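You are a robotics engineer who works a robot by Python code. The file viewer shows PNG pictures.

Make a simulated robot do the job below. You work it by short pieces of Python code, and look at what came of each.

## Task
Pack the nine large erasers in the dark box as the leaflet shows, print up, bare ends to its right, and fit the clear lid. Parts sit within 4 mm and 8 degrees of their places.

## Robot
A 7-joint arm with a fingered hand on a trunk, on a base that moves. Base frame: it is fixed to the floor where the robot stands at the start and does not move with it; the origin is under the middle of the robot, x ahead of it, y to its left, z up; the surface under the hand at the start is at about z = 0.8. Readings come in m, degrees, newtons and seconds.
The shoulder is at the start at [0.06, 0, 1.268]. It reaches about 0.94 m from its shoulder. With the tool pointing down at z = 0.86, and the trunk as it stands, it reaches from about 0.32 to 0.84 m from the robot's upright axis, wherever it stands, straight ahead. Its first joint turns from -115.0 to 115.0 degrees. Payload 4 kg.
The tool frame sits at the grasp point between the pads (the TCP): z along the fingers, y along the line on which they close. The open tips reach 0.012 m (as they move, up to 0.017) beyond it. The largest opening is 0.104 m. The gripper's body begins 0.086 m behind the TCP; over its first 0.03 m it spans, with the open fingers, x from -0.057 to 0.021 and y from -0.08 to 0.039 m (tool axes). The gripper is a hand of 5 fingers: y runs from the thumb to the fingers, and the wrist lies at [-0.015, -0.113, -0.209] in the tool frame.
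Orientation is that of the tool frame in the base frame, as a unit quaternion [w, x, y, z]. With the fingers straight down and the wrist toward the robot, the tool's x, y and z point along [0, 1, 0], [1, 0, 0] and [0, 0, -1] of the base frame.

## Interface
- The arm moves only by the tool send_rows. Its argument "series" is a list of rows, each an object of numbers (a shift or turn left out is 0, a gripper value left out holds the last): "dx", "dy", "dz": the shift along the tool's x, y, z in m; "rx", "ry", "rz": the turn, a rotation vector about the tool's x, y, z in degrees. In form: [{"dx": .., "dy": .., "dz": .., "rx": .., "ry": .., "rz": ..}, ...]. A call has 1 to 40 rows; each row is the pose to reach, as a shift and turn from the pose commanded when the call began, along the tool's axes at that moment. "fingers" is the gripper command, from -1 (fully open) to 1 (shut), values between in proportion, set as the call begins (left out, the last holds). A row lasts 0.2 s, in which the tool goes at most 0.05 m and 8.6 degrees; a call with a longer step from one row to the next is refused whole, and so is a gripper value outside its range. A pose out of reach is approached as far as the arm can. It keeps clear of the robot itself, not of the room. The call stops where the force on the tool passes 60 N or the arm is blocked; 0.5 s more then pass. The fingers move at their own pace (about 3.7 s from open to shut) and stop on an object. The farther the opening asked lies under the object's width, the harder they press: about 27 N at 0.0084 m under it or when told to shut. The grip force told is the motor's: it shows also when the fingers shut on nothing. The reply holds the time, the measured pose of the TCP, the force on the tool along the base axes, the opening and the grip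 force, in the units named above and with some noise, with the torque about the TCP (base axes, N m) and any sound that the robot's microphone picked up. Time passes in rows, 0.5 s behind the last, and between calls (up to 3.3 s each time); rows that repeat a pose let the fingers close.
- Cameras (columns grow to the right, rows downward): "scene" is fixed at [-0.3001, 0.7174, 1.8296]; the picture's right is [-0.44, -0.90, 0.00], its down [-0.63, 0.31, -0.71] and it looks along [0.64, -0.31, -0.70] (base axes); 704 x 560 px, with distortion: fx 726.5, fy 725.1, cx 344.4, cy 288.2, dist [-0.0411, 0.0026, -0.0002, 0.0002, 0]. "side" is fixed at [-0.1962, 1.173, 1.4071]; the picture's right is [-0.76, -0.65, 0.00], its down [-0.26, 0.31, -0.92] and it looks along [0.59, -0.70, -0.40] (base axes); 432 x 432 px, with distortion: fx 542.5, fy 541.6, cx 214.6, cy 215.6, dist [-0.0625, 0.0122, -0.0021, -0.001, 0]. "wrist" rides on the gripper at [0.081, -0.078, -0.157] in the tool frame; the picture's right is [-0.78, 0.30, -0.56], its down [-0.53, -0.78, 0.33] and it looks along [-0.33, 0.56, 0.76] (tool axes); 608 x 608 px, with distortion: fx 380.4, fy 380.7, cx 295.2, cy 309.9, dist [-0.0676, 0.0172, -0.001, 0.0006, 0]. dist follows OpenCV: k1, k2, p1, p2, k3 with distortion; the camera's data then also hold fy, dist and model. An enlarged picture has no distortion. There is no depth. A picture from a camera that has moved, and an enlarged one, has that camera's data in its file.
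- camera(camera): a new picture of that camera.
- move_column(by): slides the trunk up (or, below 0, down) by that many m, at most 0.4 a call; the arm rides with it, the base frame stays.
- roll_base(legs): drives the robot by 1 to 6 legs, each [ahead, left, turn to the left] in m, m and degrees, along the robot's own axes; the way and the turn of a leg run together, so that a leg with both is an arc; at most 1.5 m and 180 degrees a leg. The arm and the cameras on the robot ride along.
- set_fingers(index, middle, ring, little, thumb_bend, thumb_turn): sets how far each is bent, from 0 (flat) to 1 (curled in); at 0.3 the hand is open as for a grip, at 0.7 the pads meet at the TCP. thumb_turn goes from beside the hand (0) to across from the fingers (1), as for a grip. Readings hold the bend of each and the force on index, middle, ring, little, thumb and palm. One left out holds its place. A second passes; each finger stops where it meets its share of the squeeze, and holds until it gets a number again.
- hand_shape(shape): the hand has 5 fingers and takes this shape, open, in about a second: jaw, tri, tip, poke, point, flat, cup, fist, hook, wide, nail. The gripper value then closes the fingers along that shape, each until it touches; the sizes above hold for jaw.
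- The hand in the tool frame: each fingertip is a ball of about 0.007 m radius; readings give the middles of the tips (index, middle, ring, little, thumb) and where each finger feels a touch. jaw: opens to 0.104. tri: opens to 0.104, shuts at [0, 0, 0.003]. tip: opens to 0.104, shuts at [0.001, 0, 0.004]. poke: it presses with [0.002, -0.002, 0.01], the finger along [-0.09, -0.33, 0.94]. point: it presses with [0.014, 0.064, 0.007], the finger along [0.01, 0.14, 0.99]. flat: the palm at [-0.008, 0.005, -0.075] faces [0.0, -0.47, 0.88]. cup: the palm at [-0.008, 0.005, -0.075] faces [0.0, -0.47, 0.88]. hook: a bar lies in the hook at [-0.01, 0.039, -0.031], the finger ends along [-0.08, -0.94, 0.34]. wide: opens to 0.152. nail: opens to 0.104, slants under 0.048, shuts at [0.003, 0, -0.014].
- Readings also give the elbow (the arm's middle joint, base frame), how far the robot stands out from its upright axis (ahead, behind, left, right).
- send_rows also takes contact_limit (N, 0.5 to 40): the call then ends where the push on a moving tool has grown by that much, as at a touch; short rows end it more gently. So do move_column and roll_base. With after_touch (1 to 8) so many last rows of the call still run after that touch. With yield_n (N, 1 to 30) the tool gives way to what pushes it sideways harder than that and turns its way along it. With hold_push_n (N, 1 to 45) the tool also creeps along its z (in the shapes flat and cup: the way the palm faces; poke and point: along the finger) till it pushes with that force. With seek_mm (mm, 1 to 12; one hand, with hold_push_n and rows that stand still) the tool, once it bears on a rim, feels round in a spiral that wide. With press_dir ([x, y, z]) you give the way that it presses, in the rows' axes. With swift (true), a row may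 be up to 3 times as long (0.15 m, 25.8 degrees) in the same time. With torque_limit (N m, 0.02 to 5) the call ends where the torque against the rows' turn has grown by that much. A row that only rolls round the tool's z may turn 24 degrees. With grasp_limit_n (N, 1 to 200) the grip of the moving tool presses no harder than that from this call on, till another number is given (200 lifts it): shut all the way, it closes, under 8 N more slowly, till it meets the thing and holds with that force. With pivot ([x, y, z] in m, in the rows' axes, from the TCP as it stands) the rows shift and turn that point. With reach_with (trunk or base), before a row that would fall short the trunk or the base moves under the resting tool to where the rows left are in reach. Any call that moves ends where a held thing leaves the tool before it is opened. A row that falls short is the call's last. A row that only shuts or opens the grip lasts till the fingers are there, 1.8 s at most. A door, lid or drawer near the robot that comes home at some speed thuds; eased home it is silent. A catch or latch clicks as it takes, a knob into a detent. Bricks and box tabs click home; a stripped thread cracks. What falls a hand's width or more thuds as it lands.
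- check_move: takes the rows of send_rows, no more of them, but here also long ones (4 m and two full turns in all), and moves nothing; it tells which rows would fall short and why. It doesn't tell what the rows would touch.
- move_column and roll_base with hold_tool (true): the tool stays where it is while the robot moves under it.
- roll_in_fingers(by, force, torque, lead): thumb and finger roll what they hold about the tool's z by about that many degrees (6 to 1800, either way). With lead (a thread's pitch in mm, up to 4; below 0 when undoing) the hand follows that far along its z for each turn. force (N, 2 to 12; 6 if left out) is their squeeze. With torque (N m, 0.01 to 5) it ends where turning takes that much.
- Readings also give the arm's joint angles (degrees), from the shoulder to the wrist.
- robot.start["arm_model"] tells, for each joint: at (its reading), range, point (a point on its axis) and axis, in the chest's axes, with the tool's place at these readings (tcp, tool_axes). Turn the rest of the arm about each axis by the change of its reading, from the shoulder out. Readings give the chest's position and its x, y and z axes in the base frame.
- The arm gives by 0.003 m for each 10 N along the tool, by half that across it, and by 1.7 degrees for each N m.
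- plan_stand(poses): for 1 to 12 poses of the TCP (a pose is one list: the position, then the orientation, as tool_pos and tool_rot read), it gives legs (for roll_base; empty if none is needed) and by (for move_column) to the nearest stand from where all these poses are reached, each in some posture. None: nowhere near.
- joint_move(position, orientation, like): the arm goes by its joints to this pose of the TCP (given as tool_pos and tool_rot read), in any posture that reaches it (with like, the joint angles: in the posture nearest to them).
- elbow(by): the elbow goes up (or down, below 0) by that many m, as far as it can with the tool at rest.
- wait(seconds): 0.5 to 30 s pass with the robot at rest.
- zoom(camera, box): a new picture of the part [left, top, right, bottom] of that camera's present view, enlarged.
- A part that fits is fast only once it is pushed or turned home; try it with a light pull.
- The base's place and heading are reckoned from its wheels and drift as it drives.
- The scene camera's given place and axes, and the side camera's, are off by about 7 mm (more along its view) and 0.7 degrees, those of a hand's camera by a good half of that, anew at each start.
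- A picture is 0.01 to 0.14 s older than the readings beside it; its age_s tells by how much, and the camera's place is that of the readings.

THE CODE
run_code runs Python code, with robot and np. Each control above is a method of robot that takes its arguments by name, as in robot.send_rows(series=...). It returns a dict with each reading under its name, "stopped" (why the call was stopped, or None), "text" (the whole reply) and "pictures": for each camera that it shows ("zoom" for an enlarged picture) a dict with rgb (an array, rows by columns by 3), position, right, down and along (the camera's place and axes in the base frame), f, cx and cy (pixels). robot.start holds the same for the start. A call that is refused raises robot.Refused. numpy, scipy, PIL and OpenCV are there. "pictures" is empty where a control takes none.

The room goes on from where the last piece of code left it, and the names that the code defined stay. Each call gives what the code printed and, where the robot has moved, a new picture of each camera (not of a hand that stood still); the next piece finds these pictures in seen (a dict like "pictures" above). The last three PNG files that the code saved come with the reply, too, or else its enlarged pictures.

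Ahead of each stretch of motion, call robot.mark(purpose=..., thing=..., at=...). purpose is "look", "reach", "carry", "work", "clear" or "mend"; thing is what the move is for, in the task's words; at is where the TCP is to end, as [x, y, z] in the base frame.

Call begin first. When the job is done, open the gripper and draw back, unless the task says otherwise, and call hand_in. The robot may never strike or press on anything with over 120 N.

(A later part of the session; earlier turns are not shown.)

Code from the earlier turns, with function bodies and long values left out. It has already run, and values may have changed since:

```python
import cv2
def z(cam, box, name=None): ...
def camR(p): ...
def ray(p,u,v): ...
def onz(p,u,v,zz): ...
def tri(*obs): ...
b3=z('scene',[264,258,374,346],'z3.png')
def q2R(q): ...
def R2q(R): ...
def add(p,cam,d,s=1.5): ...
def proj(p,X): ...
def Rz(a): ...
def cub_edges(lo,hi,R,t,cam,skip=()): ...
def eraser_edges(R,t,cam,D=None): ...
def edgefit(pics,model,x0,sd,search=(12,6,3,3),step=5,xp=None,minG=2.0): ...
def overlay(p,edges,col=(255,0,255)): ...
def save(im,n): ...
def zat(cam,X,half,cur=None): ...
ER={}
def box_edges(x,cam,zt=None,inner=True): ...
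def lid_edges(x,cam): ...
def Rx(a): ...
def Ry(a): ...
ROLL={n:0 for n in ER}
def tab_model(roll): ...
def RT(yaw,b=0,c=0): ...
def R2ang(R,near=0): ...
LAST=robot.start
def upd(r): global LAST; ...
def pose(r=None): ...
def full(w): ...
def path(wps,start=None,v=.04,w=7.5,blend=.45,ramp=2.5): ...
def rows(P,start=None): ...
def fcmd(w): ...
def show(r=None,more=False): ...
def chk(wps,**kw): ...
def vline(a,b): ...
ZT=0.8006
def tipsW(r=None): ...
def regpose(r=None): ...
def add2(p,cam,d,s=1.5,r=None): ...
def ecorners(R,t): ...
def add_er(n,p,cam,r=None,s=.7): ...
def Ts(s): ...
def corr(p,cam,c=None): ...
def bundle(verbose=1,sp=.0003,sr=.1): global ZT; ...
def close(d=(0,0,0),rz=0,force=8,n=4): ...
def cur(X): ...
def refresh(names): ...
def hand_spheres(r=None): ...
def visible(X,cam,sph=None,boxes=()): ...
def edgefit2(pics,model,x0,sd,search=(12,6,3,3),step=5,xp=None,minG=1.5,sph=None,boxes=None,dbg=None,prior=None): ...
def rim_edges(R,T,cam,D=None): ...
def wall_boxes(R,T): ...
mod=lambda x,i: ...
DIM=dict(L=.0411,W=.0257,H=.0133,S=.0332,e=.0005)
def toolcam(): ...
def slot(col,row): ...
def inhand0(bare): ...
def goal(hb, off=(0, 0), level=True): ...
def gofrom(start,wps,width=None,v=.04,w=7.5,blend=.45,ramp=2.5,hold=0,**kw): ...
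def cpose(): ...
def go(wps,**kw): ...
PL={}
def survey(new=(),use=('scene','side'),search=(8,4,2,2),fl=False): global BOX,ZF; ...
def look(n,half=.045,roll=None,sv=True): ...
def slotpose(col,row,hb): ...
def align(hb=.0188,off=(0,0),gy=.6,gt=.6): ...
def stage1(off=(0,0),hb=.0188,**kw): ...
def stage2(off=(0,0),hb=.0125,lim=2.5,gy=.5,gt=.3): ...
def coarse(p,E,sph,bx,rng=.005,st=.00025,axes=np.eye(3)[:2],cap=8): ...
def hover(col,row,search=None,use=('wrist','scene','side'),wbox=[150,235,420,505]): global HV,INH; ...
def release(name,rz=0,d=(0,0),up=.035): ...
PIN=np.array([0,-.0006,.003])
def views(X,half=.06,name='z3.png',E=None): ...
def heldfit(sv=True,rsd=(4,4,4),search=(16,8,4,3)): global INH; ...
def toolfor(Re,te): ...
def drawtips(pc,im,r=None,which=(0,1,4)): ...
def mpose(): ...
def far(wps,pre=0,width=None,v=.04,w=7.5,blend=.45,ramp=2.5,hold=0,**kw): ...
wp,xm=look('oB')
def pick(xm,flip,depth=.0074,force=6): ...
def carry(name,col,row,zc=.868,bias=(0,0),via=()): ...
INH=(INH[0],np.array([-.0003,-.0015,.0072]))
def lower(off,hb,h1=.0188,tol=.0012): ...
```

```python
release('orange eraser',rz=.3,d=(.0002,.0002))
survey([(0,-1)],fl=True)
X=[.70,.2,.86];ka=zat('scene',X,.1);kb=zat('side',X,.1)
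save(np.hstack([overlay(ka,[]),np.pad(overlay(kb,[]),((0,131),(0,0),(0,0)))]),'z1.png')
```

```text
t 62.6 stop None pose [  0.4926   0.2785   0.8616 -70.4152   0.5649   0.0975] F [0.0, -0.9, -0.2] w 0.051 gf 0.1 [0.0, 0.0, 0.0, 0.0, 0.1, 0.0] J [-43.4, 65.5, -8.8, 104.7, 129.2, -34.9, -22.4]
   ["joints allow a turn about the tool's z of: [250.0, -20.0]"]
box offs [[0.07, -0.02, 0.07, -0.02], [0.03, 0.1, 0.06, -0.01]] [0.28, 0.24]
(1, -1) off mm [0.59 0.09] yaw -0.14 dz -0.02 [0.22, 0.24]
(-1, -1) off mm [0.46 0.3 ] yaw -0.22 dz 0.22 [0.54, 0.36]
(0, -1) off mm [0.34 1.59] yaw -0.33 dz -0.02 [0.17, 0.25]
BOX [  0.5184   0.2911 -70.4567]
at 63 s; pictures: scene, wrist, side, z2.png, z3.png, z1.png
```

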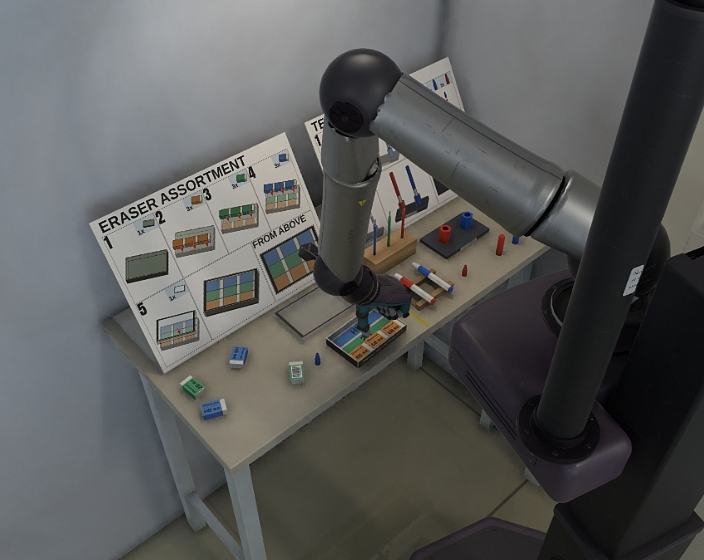

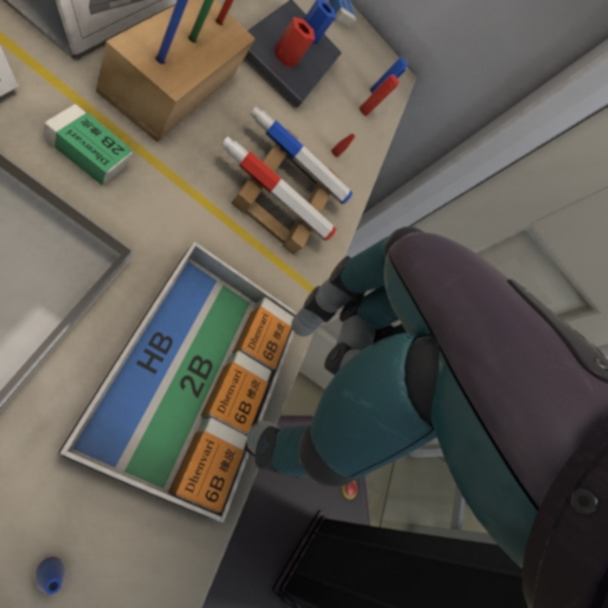

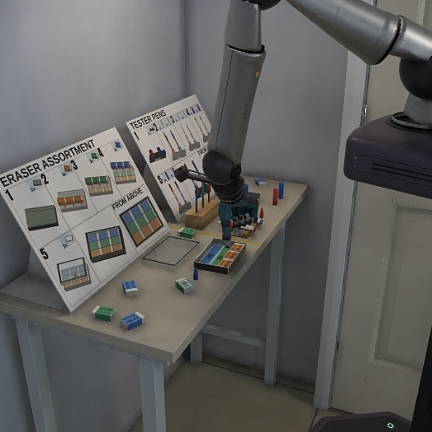

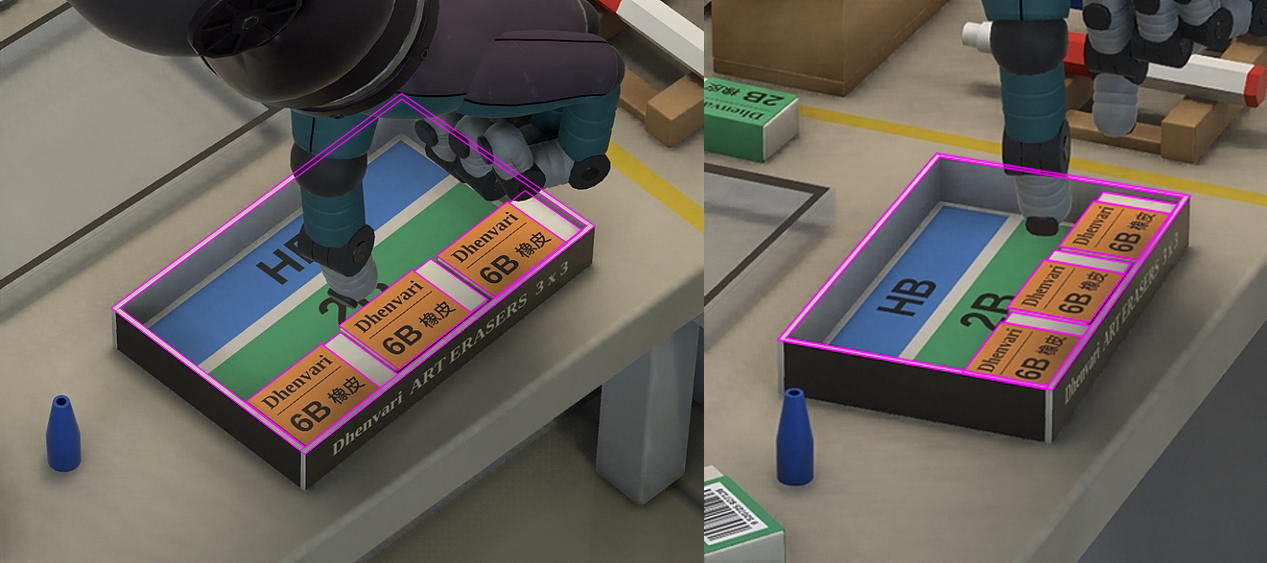

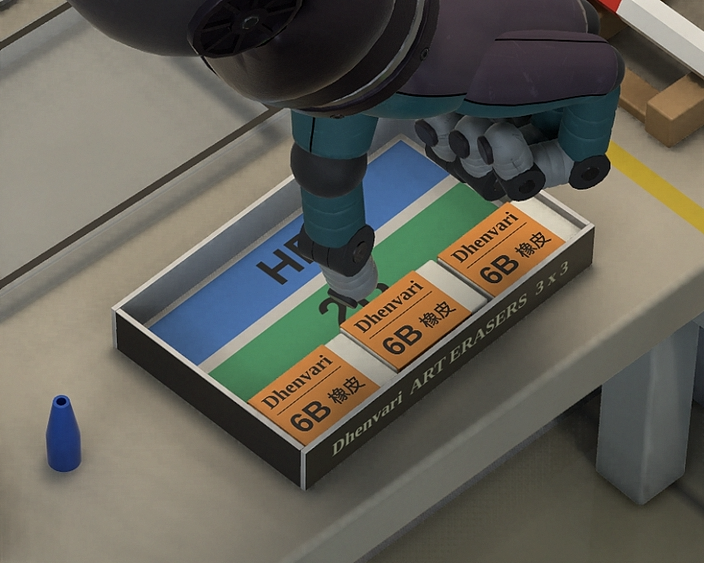

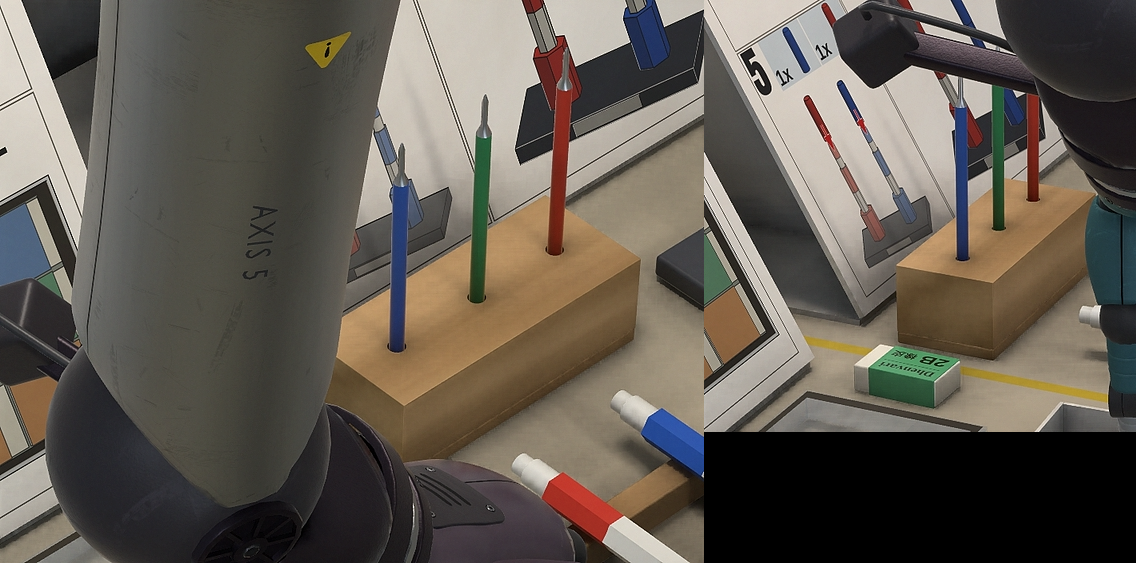

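```python
A,B=corr(ka,'scene'),corr(kb,'side');W_=corr(seen['wrist'],'wrist')
e=ER['gC'];R=RT(e[2]);P=np.array([e[0],e[1],.815])
pts=dict(blockFL=tri((A,404,405),(B,993-704,282))[0],refill_base=tri((A,397,347),(B,963-704,259))[0],refill_neck=tri((A,401,184),(B,961-704,107))[0])
pts['blockBL']=onz(B,897-704,264,pts['blockFL'][2])
pts['leafBR']=tri((B,815-704,353),(corr(b3,'scene'),469,69),(W_,17,88))[0]
pts['leafBR0']=onz(B,808-704,372,ZT)
for k,v in pts.items(): print(k,v,'tool',R.T@(v-P))
```

```text
blockFL [0.6546 0.2023 0.8406] tool [-0.0436 -0.0221 -0.0256]
refill_base [0.6838 0.1901 0.8398] tool [-0.0628  0.0031 -0.0248]
refill_neck [0.6838 0.1903 0.9154] tool [-0.0626  0.0031 -0.1004]
blockBL [0.702  0.2155 0.8406] tool [-0.0427  0.0271 -0.0256]
leafBR [0.7082 0.2635 0.8098] tool [0.0021 0.0451 0.0052]
leafBR0 [0.711  0.267  0.8011] tool [0.0048 0.0487 0.0139]
at 63 s; pictures: none, as the robot has not moved
```

```python
def grasp_pose(xm,flip=False,b=0,h=.003):
    # pinch line h above the eraser's middle
    yaw=(xm[2]+(180 if flip else 0)+160)%360-160;R=RT(yaw,b)
    return np.array([*(np.array([xm[0],xm[1],ZT+DIM['H']/2+(xm[3] if len(xm)>3 else 0)+h])-R@PIN),yaw,b,0])
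PIN=np.array([-.0004,-.001,.0034])
g=grasp_pose(ER['gC'],b=12,h=.0038);g[:2]+=[-.003,-.0005]
robot.mark(purpose='reach',thing='green eraser',at=[float(v) for v in g[:3]])
far([[.61,.262,.868,g[3],12],g+[-.002,0,.035,0,0,0],g+[0,0,.019,0,0,0]],v=.03,hold=1)
wp,xm=look('gC',half=.06)
views(pose()[:3]+[.0,0,.03],.09)
```

```text
t 66.3 stop None pose [ 0.6652  0.2526  0.8362 14.625  12.1921  0.0097] F [0.4, 0.5, -0.4] w 0.0505 gf 0.1 [0.0, 0.0, 0.0, 0.0, 0.1, 0.0] J [-21.3, 71.7, -10.6, 93.9, 10.1, -22.0, -7.8]
   ["joints allow a turn about the tool's z of: [30.0, -190.0]"]
   rows 17 err [1.61 0.3  2.81 0.03 0.18 0.01]
gC free [ 0.6631  0.2489 14.306   0.0011] [0.26] on table [ 0.6637  0.2484 14.3685] [0.51] prior [ 0.665   0.2501 14.5635] in tool [ 5.0366 -0.3089 28.3166]
at 66 s; pictures: scene, wrist, side, z1.png, z3.png
```

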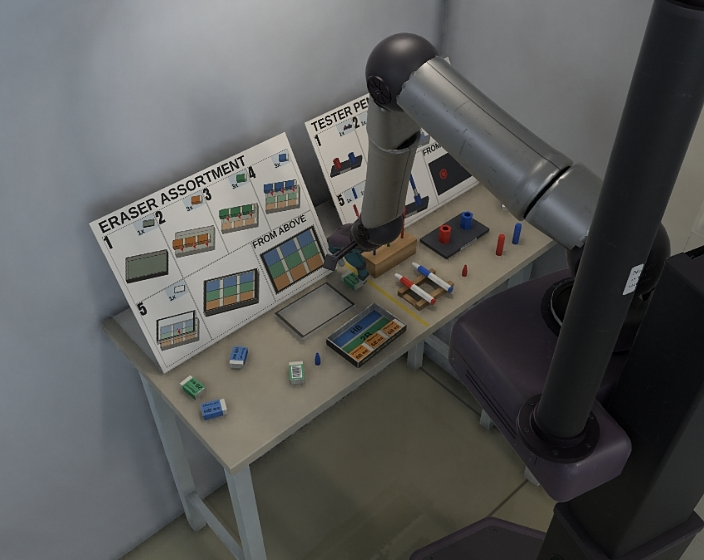

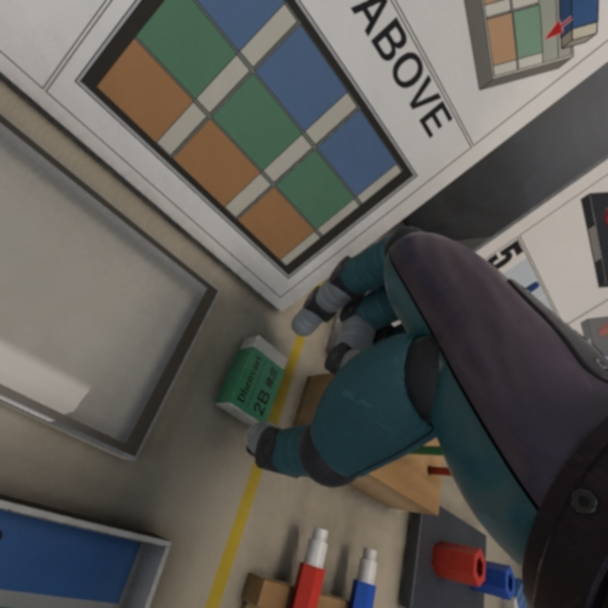

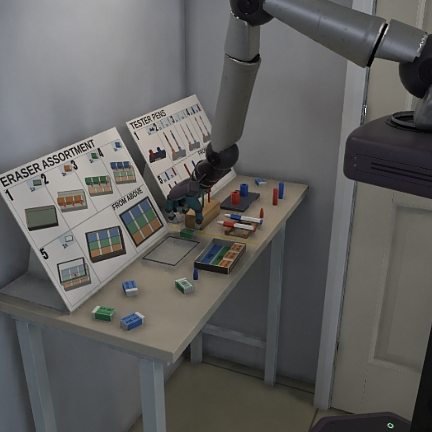

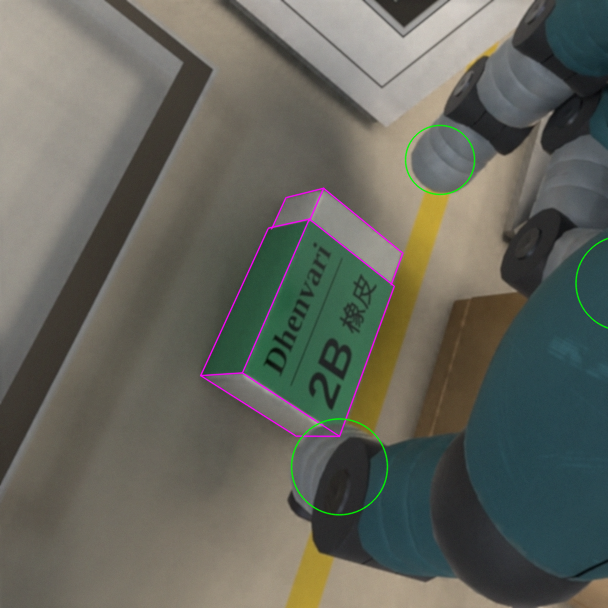

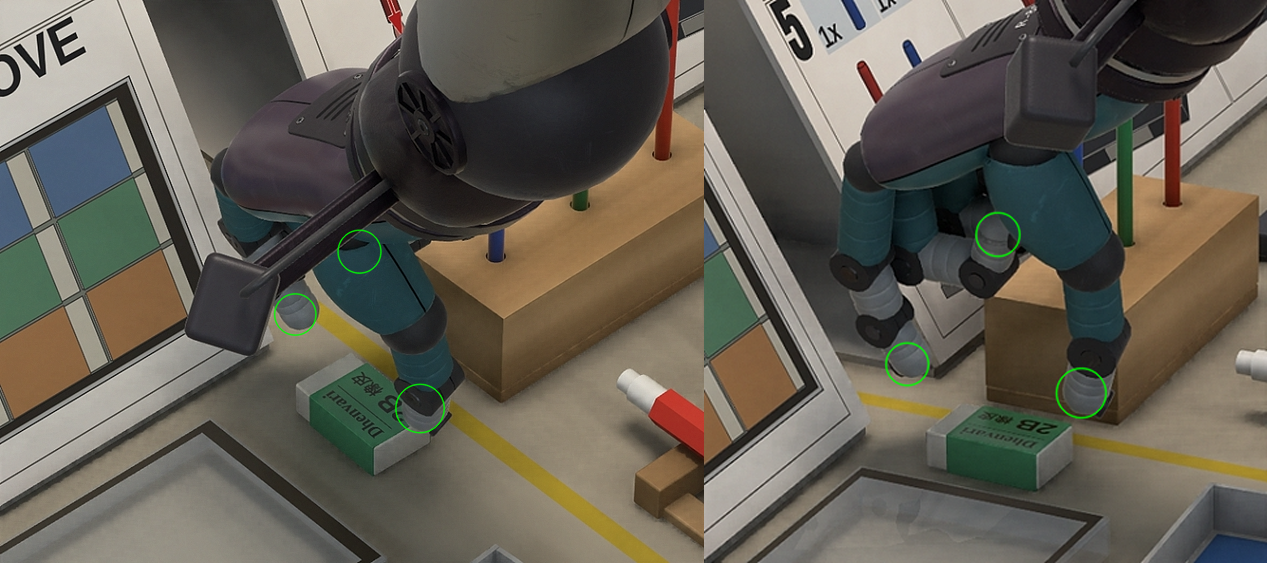

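```python
def pick(xm,flip=False,b=0,h=.0038,force=6):
    global INH
    g=grasp_pose(xm,flip,b,h);go([g],v=.01,ramp=1.5)
    R=RT(*g[3:]);INH=(R.T@Rz(xm[2]),PIN+R.T@[0,0,-h]+[0,-.0008,0])
    return close(force=force,n=2)
pick(xm,b=12,h=.0036)
assert LAST['finger forces'][0]>2
p=mpose();g=slotpose(0,0,.0225);g[:2]+=[.001,.001]
robot.mark(purpose='carry',thing='green eraser',at=[float(g[0]),float(g[1]),0.818])
far([[p[0]-.008,p[1]+.001,.86,p[3],12],[.60,.265,.868,0,12],[g[0],g[1],.865,g[3],g[4]],g],hold=2)
x=hover(0,0)
```

```text
t 67.5 stop None pose [ 0.6639  0.2526  0.8156 14.1998 11.7092 -0.0961] F [0.4, -0.2, 0.0] w 0.0505 gf 0.0 [0.1, 0.1, 0.1, 0.1, 0.1, 0.0] J [-21.1, 75.1, -10.3, 91.5, 10.7, -23.1, -7.4]
   ["joints allow a turn about the tool's z of: [30.0, -180.0]"]
   rows 4 err [-0.02  1.73  0.31 -0.28 -0.14 -0.16]
t 69.2 stop None pose [ 0.6637  0.2525  0.8155 14.1998 11.7092 -0.0961] F [0.5, 0.7, 0.1] w 0.0363 gf 6.2 [5.4, 0.1, 0.1, 0.1, 5.5, 0.0] J [-21.2, 75.1, -10.3, 91.5, 10.8, -23.1, -7.4]
   ['mean force: [0.07, 0.13, -0.14]', 'touch: [[0.0001, 0.0207, 0.0038], -, -, -, [0.0002, -0.0208, 0.0039]]', "joints allow a turn about the tool's z of: [30.0, -180.0]"]
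[[  0.2  25.2   4.2]
 [ -7.5  -4.  -55.9]
 [  0.3 -27.    3.1]]
t 72.7 stop None pose [  0.5217   0.2909   0.8343 -70.5469  12.1187  -0.0197] F [0.7, -0.7, 0.1] w 0.0362 gf 6.4 [5.6, 0.0, 0.0, 0.1, 5.4, 0.1] J [-77.8, 102.9, -65.0, 87.8, 59.9, 58.7, 72.0]
   ['mean force: [0.1, 0.1, -0.35]', 'touch: [[0.0001, 0.021, 0.0034], -, -, -, [0.0, -0.0203, 0.0034]]', "joints allow a turn about the tool's z of: [20.0, -40.0]"]
   rows 17 err [-0.17  0.16 -2.82 -0.06  0.13 -0.01]
OFF SLOT mm [0.59 1.42] bottom over rim 2.56 rot [-0.09  0.19  0.51] res [0.43, 1.21, 0.27] wrist only [0.63 1.39]
   cam offs [[-1.36, 0.04, -0.41, 0.03], [-1.76, -1.2, -0.03, -0.03], [-0.03, 0.09, 0.07, -0.0]] in hand [ 0.14 -0.6   7.1 ] tool [0.52   0.2909 0.8343] [-70.49  12.14  -0.  ]
at 73 s; pictures: scene, wrist, side, z1.png, z2.png
```

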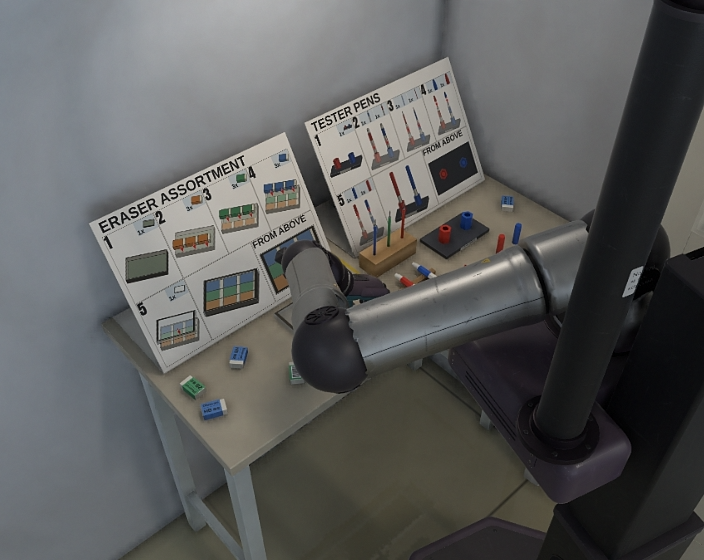

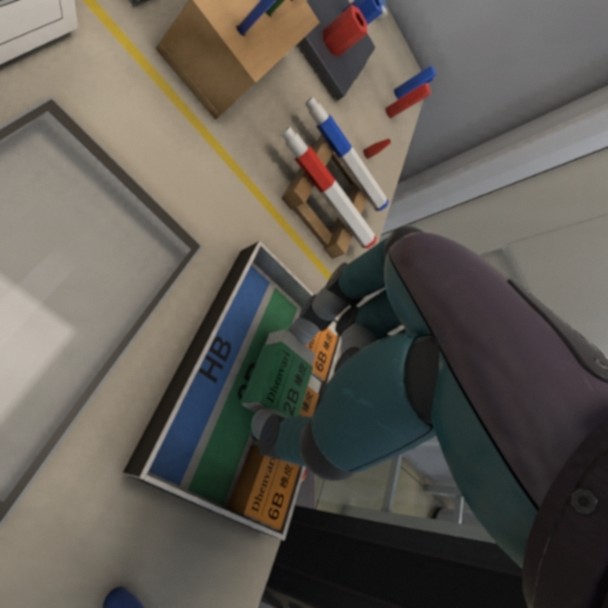

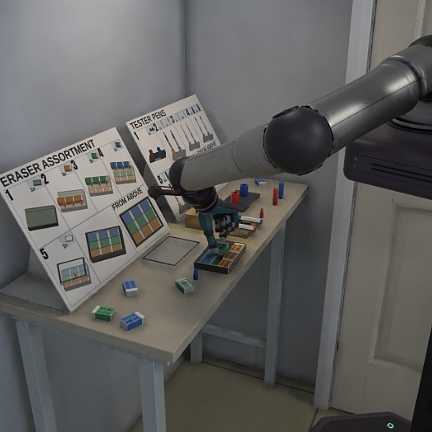

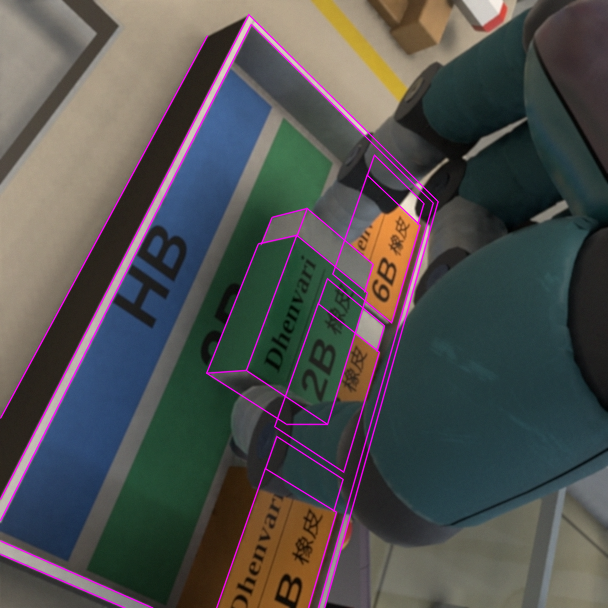

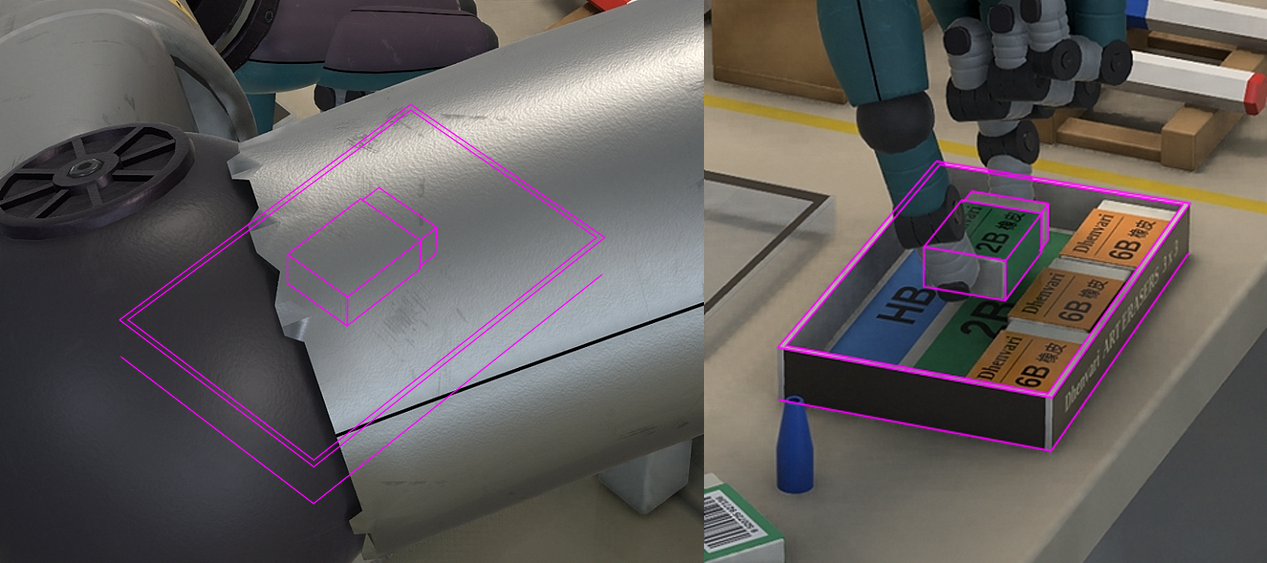

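```python
x=hover(0,0,use=('wrist','side'))
s,g1=align(.017,(0,.0018),gy=.8,gt=.5);_,g2=align(.0035,(0,.0016),gy=.8,gt=.5);_,g3=align(.0027,(0,-.0011),gy=.8,gt=.5)
P=[g1,g1*.6+g2*.4,g1*.2+g2*.8,g2,g2*.6+g3*.4,g2*.2+g3*.8,g3]
upd(robot.send_rows(series=rows(P,s),contact_limit=4));show()
x=hover(0,0,use=('wrist','side'))
```

```text
OFF SLOT mm [0.61 1.39] bottom over rim 2.53 rot [-0.14  0.14  0.53] res [0.42, 0.25] wrist only [0.69 1.32]
   cam offs [[-1.37, 0.04, -0.42, 0.03], [-0.03, 0.1, 0.07, -0.0]] in hand [ 0.12 -0.58  7.14] tool [0.52   0.2909 0.8343] [-70.49  12.14  -0.  ]
t 74.5 stop None pose [  0.5195   0.2917   0.8183 -70.7624  12.216    0.0903] F [0.3, -0.5, -0.4] w 0.0374 gf 6.5 [5.8, 0.0, 0.1, 0.1, 5.8, 0.1] J [-77.4, 104.2, -63.9, 86.1, 60.1, 58.3, 73.7]
   ['touch: [[-0.0004, 0.0208, 0.004], -, -, -, [0.0013, -0.0209, 0.0029]]', "joints allow a turn about the tool's z of: [0.0, -40.0]"]
OFF SLOT mm [-0.13  0.07] bottom over rim -13.8 rot [ 0.22  0.38 -0.27] res [0.41, 0.23] wrist only [ 0.11 -0.34]
   cam offs [[-1.56, 1.13, -0.78, 0.12], [-0.04, 0.1, 0.07, 0.0]] in hand [ 0.23 -0.54  7.05] tool [0.5182 0.2923 0.8175] [-70.82  12.21   0.16]
at 75 s; pictures: scene, wrist, side, z1.png, z2.png
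```

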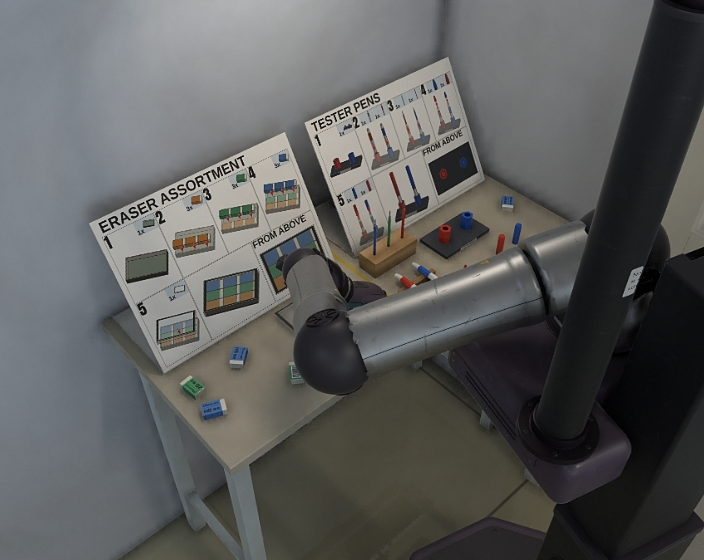

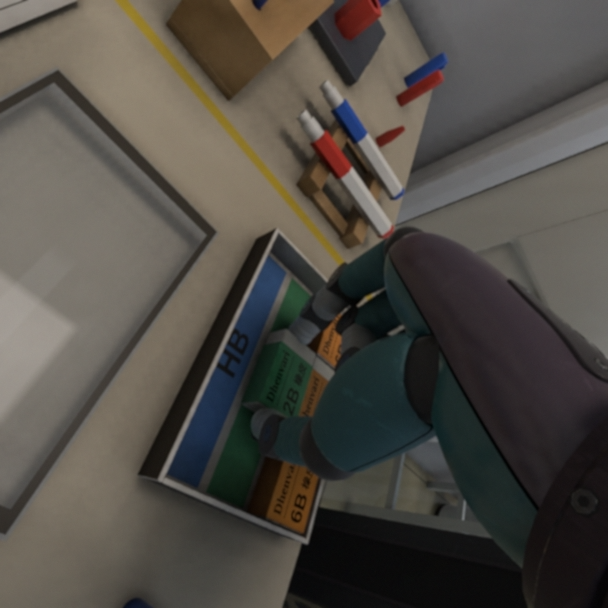

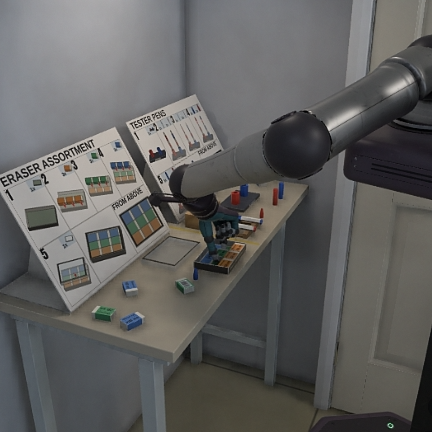

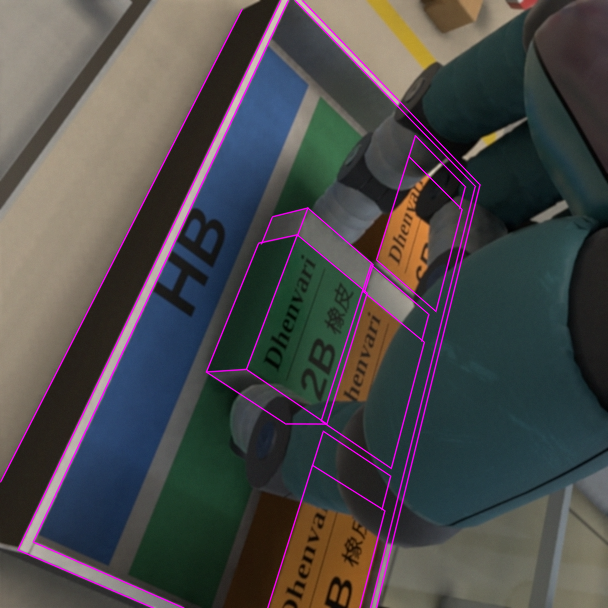

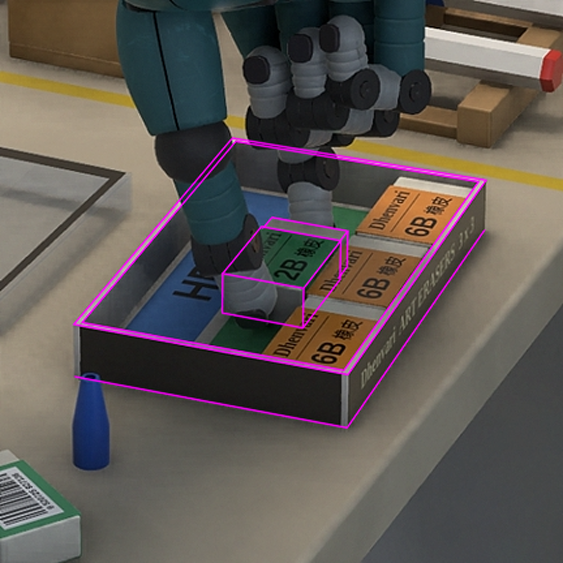

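```python
s,g=align(.0021,(.0002,-.0012),gy=.5,gt=0)
upd(robot.send_rows(series=rows([g,g],s),contact_limit=4));show()
x=hover(0,0,use=('wrist','side'))
assert abs(HV['off'][0])<.0007
release('green eraser',up=.045)
g=grasp_pose(ER['gA']);p=mpose()
wps=[[.51,.45,.875,-30,4],g+[-.004,-.002,.05,0,0,0],g+[-.001,0,.019,0,0,0]]
chk(wps)
print(LAST['elbow'],g,'leaflet dist',.7525-(ER['gA'][:2]@[.963,.268]))
```

```text
t 75.2 stop None pose [  0.5192   0.2904   0.8162 -70.7624  12.216    0.0903] F [0.8, 0.5, 0.3] w 0.0373 gf 5.8 [5.3, 0.1, 0.1, 0.0, 5.6, 0.0] J [-77.4, 104.3, -63.7, 86.3, 60.2, 58.0, 73.7]
   ['touch: [[0.0003, 0.0207, 0.0041], -, -, -, [0.0013, -0.0216, 0.0027]]', "joints allow a turn about the tool's z of: [0.0, -40.0]"]
OFF SLOT mm [ 0.39 -0.98] bottom over rim -15.25 rot [-0.03  0.2  -1.46] res [0.43, 0.26] wrist only [ 0.37 -0.84]
   cam offs [[-2.25, -0.38, -0.17, -0.09], [-0.18, 0.03, 0.05, -0.06]] in hand [ 0.58 -0.48  6.97] tool [0.5164 0.2899 0.8167] [-70.96  12.25   0.09]
t 77.8 stop None pose [  0.5172   0.2913   0.8604 -70.8845  12.1872   0.1908] F [0.2, 0.1, 0.3] w 0.0499 gf 0.0 [0.0, 0.1, 0.0, 0.1, 0.1, 0.0] J [-79.0, 100.1, -66.4, 90.8, 58.7, 60.1, 70.5]
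   ["joints allow a turn about the tool's z of: [110.0, -40.0]"]
16 every row is in reach
fingertips at the last pose, as now bent (base frame): [[0.57, 0.638, 0.83], [0.54, 0.616, 0.881], [0.544, 0.599, 0.89], [0.548, 0.589, 0.896], [0.511, 0.611, 0.831]]
[0.2003, 0.4959, 1.2068] [ 0.5416  0.6256  0.8142 23.6641  0.      0.    ] leaflet dist 0.06422522651437468
at 78 s; pictures: scene, wrist, side, z1.png, z2.png
```

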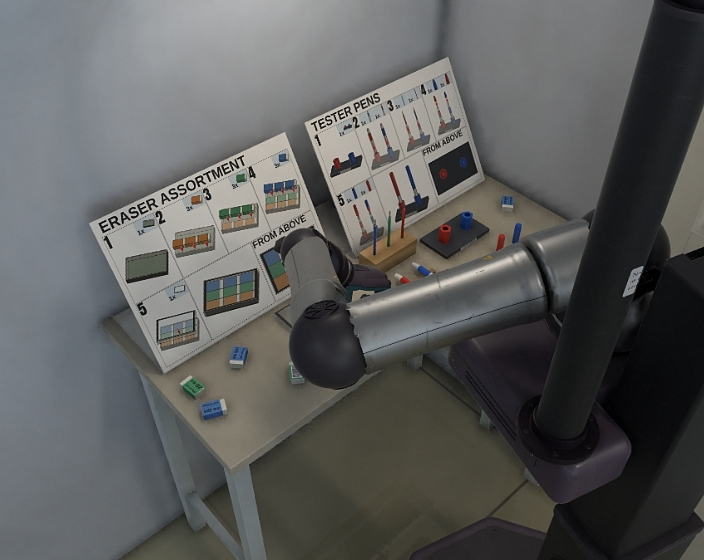

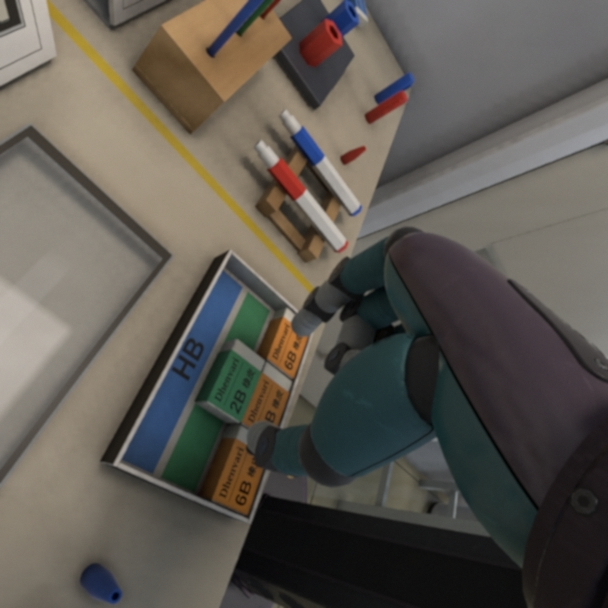

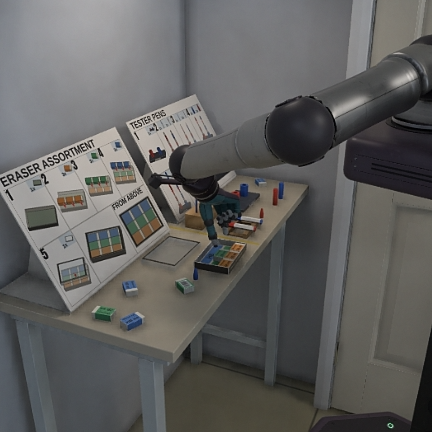

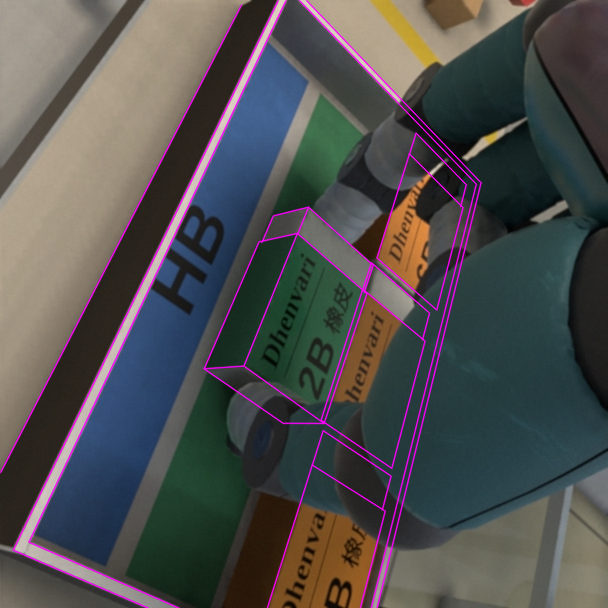

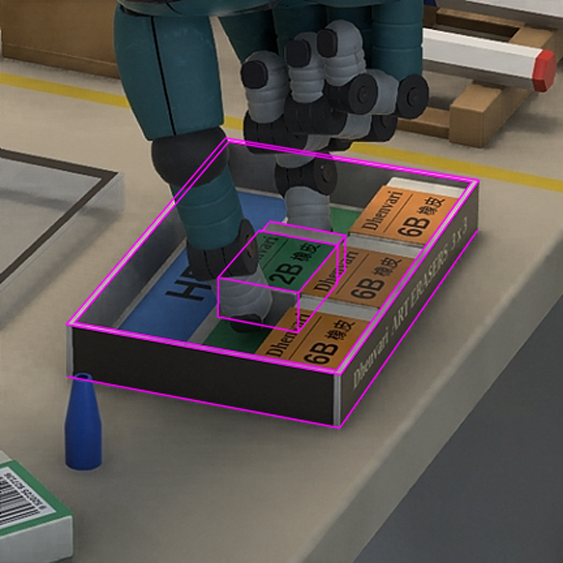

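```python
robot.mark(purpose='reach',thing='green eraser',at=[float(v) for v in g[:3]])
far(wps,hold=1)
PL[(0,-1)][1]-=.0012;PL[(0,0)]=np.array([.0004,-.001,-1,0])
survey()
wp,xm=look('gA')
```

```text
t 81.5 stop None pose [ 0.5427  0.6265  0.835  23.9224  0.2594 -0.4422] F [0.6, 0.0, -0.1] w 0.0499 gf 0.1 [0.0, 0.0, 0.0, 0.0, 0.1, 0.1] J [-69.2, 80.3, -25.4, 74.3, 61.1, -1.9, -14.6]
   ["joints allow a turn about the tool's z of: [0.0, -120.0]"]
   rows 17 err [ 1.28  0.67  1.21  0.29  0.31 -0.42]
box offs [[-0.35, -0.48, 0.08, -0.09], [-0.4, -0.37, 0.06, -0.09]] [0.16, 0.17]
(1, -1) off mm [0.56 0.04] yaw -0.14 dz -0.01 [0.2, 0.23]
(-1, -1) off mm [0.57 0.37] yaw -0.2 dz 0.05 [0.54, 0.35]
(0, -1) off mm [0.32 0.09] yaw -1.05 dz -0.03 [0.33, 0.31]
(0, 0) off mm [ 0.48 -1.14] yaw -1.05 dz 0.03 [0.24, 0.27]
BOX [  0.5181   0.2906 -70.5486]
gA free [ 0.5447  0.6204 22.9392 -0.0086] [3.36] on table [ 0.5439  0.6204 23.3862] [0.36] prior [ 0.5408  0.6249 23.6641] in tool [-6.3533  0.454  30.3451]
at 82 s; pictures: scene, wrist, side, z2.png, z3.png, z1.png
```

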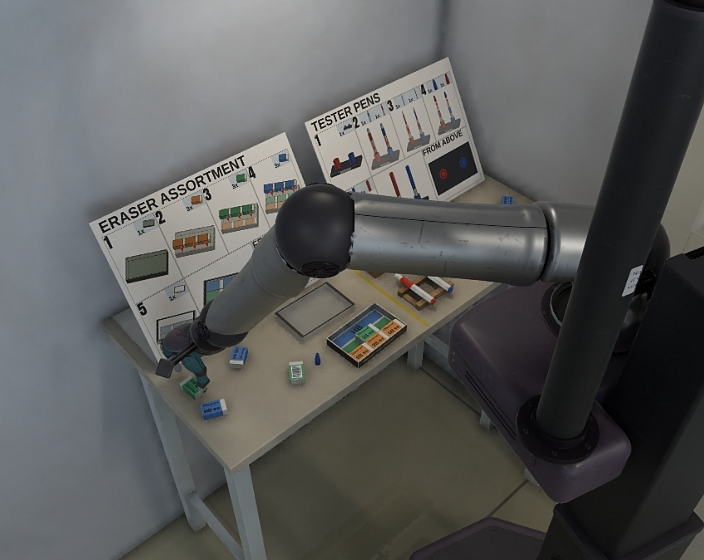

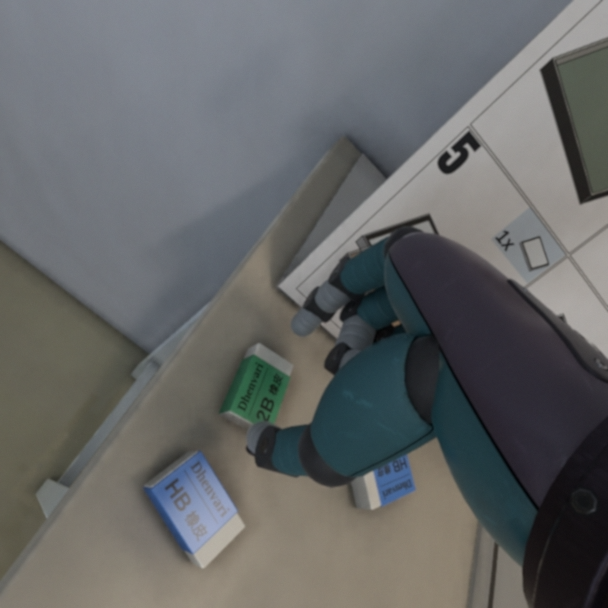

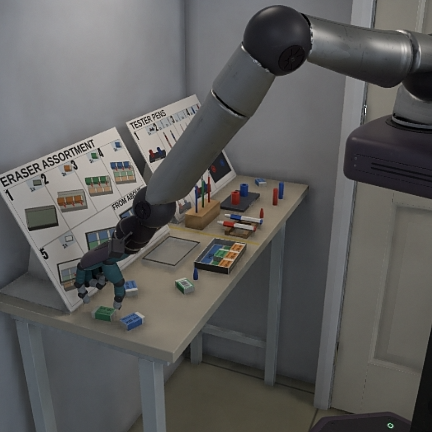

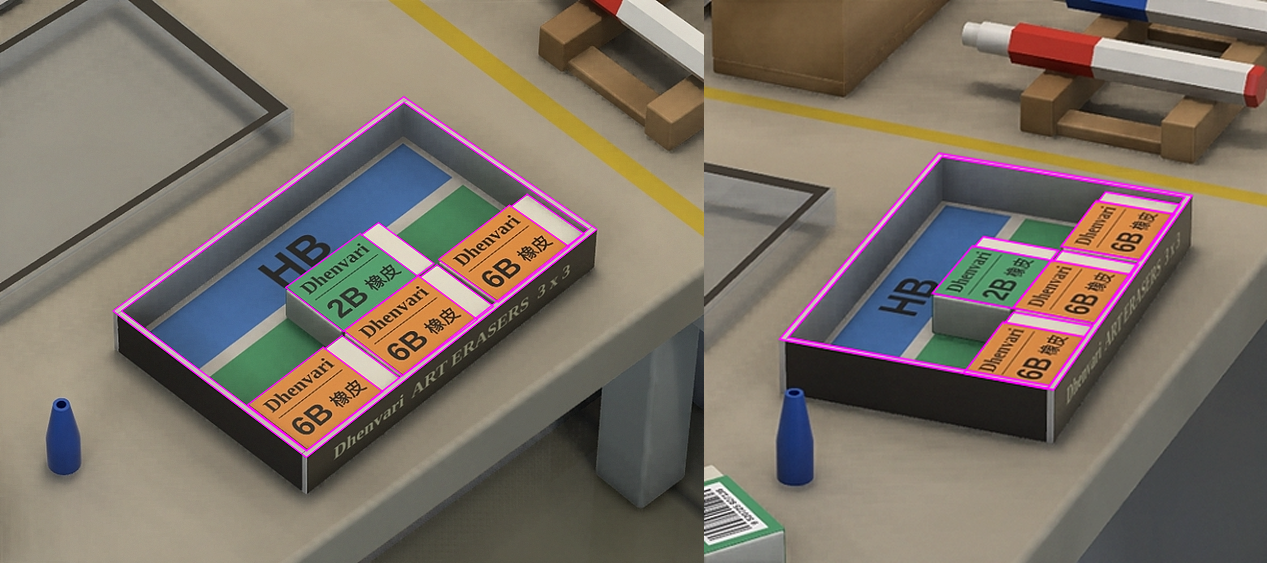

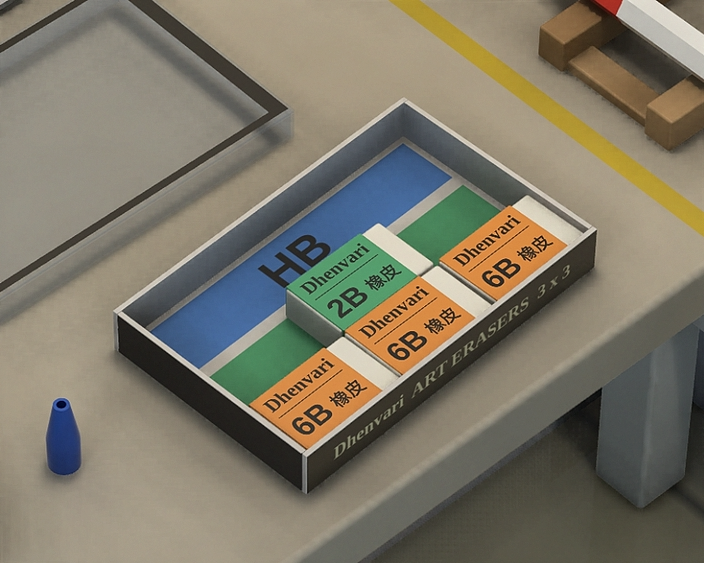

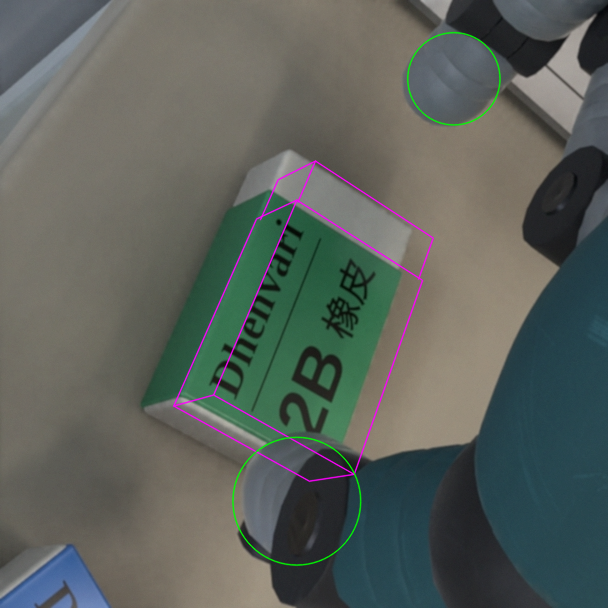

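```python
def look(n,half=.045,roll=None,sv=True):
    roll=ROLL[n] if roll is None else roll
    X=[*ER[n][:2],ZT+.007];p=zat('wrist',X,half);pc=corr(p,'wrist');tm=tab_model(roll);sph=hand_spheres()
    best=max([(*coarse(pc,tm(ER[n]+[0,0,da],pc['position']),sph,(),rng=.007,st=.0002)[::-1],da) for da in (-2,-1,0,1,2)],key=lambda t:t[0])
    x0=ER[n]+[best[1][0],best[1][1],best[2]]
    x4,s,m4=edgefit2([pc],lambda x,i:tm(x,pc['position']),[*x0,0],[.003,.003,3,.002],search=(8,5,3,3),sph=sph)
    x,s,m=edgefit2([pc],lambda x,i:tm(x,pc['position']),x0,[.003,.003,3],search=(8,5,3),sph=sph)
    P,R=toolcam();xm=(np.r_[x,0]+x4)/2
    print(n,'free',x4,m4,'on table',x,m,'prior',ER[n],'in tool',R.T@(np.array([xm[0],xm[1],ZT+DIM['H']/2+xm[3]])-P)*1000)
    if sv: save(drawtips(pc,overlay(pc,tm(x4,pc['position']))),'z1.png')
    assert m4[0]<.9 and abs(x4[3])<.004,'poor fit'
    return p,xm
wp,xm=look('gA')
```

```text
gA free [ 0.5372  0.6257 23.5804 -0.0008] [0.29] on table [ 0.5367  0.6259 23.5765] [0.32] prior [ 0.5408  0.6249 23.6641] in tool [ 1.5144 -4.0419 26.3306]
at 82 s; pictures: z1.png
```

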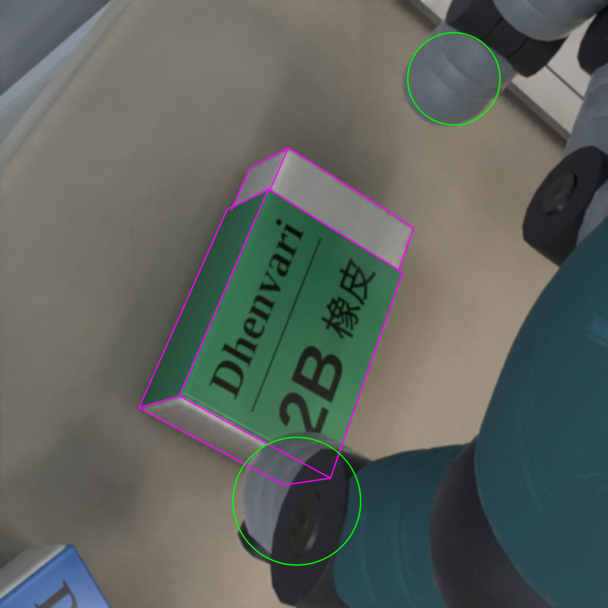

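```python
def pick(n,xm,flip=False,b=0,h=.0038,force=6):
    global INH
    g=grasp_pose(xm,flip,b,h);s=cpose();P=[]
    for fl,fz in ((.6,.15),(.95,.5),(1,.85),(1,1)):
        q=s+(g-s)*fl;q[2]=s[2]+(g[2]-s[2])*fz;P.append(q)
    upd(robot.send_rows(series=rows(P,s)));show()
    ER[n]=xm[:3];_,xm=look(n,sv=False);g=grasp_pose(xm,flip,b,h);s=cpose();R=RT(*g[3:])
    d=R.T@(g[:3]-s[:3]);print('trim',d*1000);assert np.abs(d).max()<.003
    d=np.where(np.abs(d)>.0005,d,0)
    INH=(R.T@Rz(xm[2])@Rx(ROLL[n]),PIN+R.T@[0,0,-h]+[0,-.0003,0])
    return close(d,force=force,n=2)
pick('gA',xm,h=.004)
assert LAST['finger forces'][0]>2
p=mpose();g=slotpose(1,0,.0245);g[:2]+=[-.001,0]
robot.mark(purpose='carry',thing='green eraser',at=[float(g[0]),float(g[1]),0.828])
wps=[[p[0]-.006,p[1]-.004,.868,p[3]],[.51,.47,.872,-15],[g[0],g[1],.868,g[3],g[4]],g]
far(wps,hold=2)
x=hover(1,0,use=('wrist','side'))
```

```text
t 82.9 stop None pose [ 0.5386  0.625   0.8144 23.4143 -0.      0.    ] F [-1.0, 0.9, 0.0] w 0.0499 gf 0.1 [0.0, 0.0, 0.0, 0.0, 0.0, 0.0] J [-68.5, 82.6, -24.1, 72.6, 61.1, -2.9, -13.9]
   ["joints allow a turn about the tool's z of: [0.0, -120.0]"]
gA free [ 0.539   0.6266 23.6316 -0.0006] [0.22] on table [ 0.5386  0.6268 23.6863] [0.42] prior [ 0.5369  0.6258 23.5784] in tool [1.2283 0.3385 6.3849]
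trim [ 1.6449  1.3366 -1.0182]
t 84.1 stop None pose [ 0.5395  0.6278  0.8157 23.4143 -0.      0.    ] F [-0.8, -0.3, 0.4] w 0.0373 gf 6.1 [5.2, 0.1, 0.1, 0.1, 5.2, 0.1] J [-69.3, 83.0, -25.4, 72.2, 61.9, -1.9, -13.6]
   ['touch: [[-0.0001, 0.0207, 0.0035], -, -, -, [0.0, -0.022, 0.0028]]', "joints allow a turn about the tool's z of: [0.0, -120.0]"]
[[  0.2  25.    3.9]
 [ -7.8  -3.9 -50.2]
 [  0.  -27.1   2.9]]
t 88.1 stop None pose [  0.5319   0.2488   0.8414 -70.5478   0.2065   0.1516] F [-1.1, 0.0, -1.1] w 0.0362 gf 5.9 [5.4, 0.1, 0.1, 0.0, 5.3, 0.0] J [-78.9, 101.1, -61.5, 99.6, 69.8, 42.5, 66.4]
   ['mean force: [-0.07, -0.01, -0.49]', 'touch: [[-0.0004, 0.0204, 0.0035], -, -, -, [0.0004, -0.0216, 0.0031]]', "joints allow a turn about the tool's z of: [130.0, -20.0]"]
   rows 19 err [-1.42 -0.47  1.29  0.05  0.2   0.17]
OFF SLOT mm [-1.09 -1.67] bottom over rim 8.39 rot [0.56 0.86 0.3 ] res [0.24, 0.32] wrist only [-0.72 -1.84]
   cam offs [[-2.06, -1.13, -0.29, 0.06], [-0.12, 0.14, 0.09, -0.03]] in hand [-0.7  -1.21  7.25] tool [0.5294 0.2488 0.8405] [-70.46   0.2    0.19]
at 88 s; pictures: scene, wrist, side, z1.png, z2.png
```

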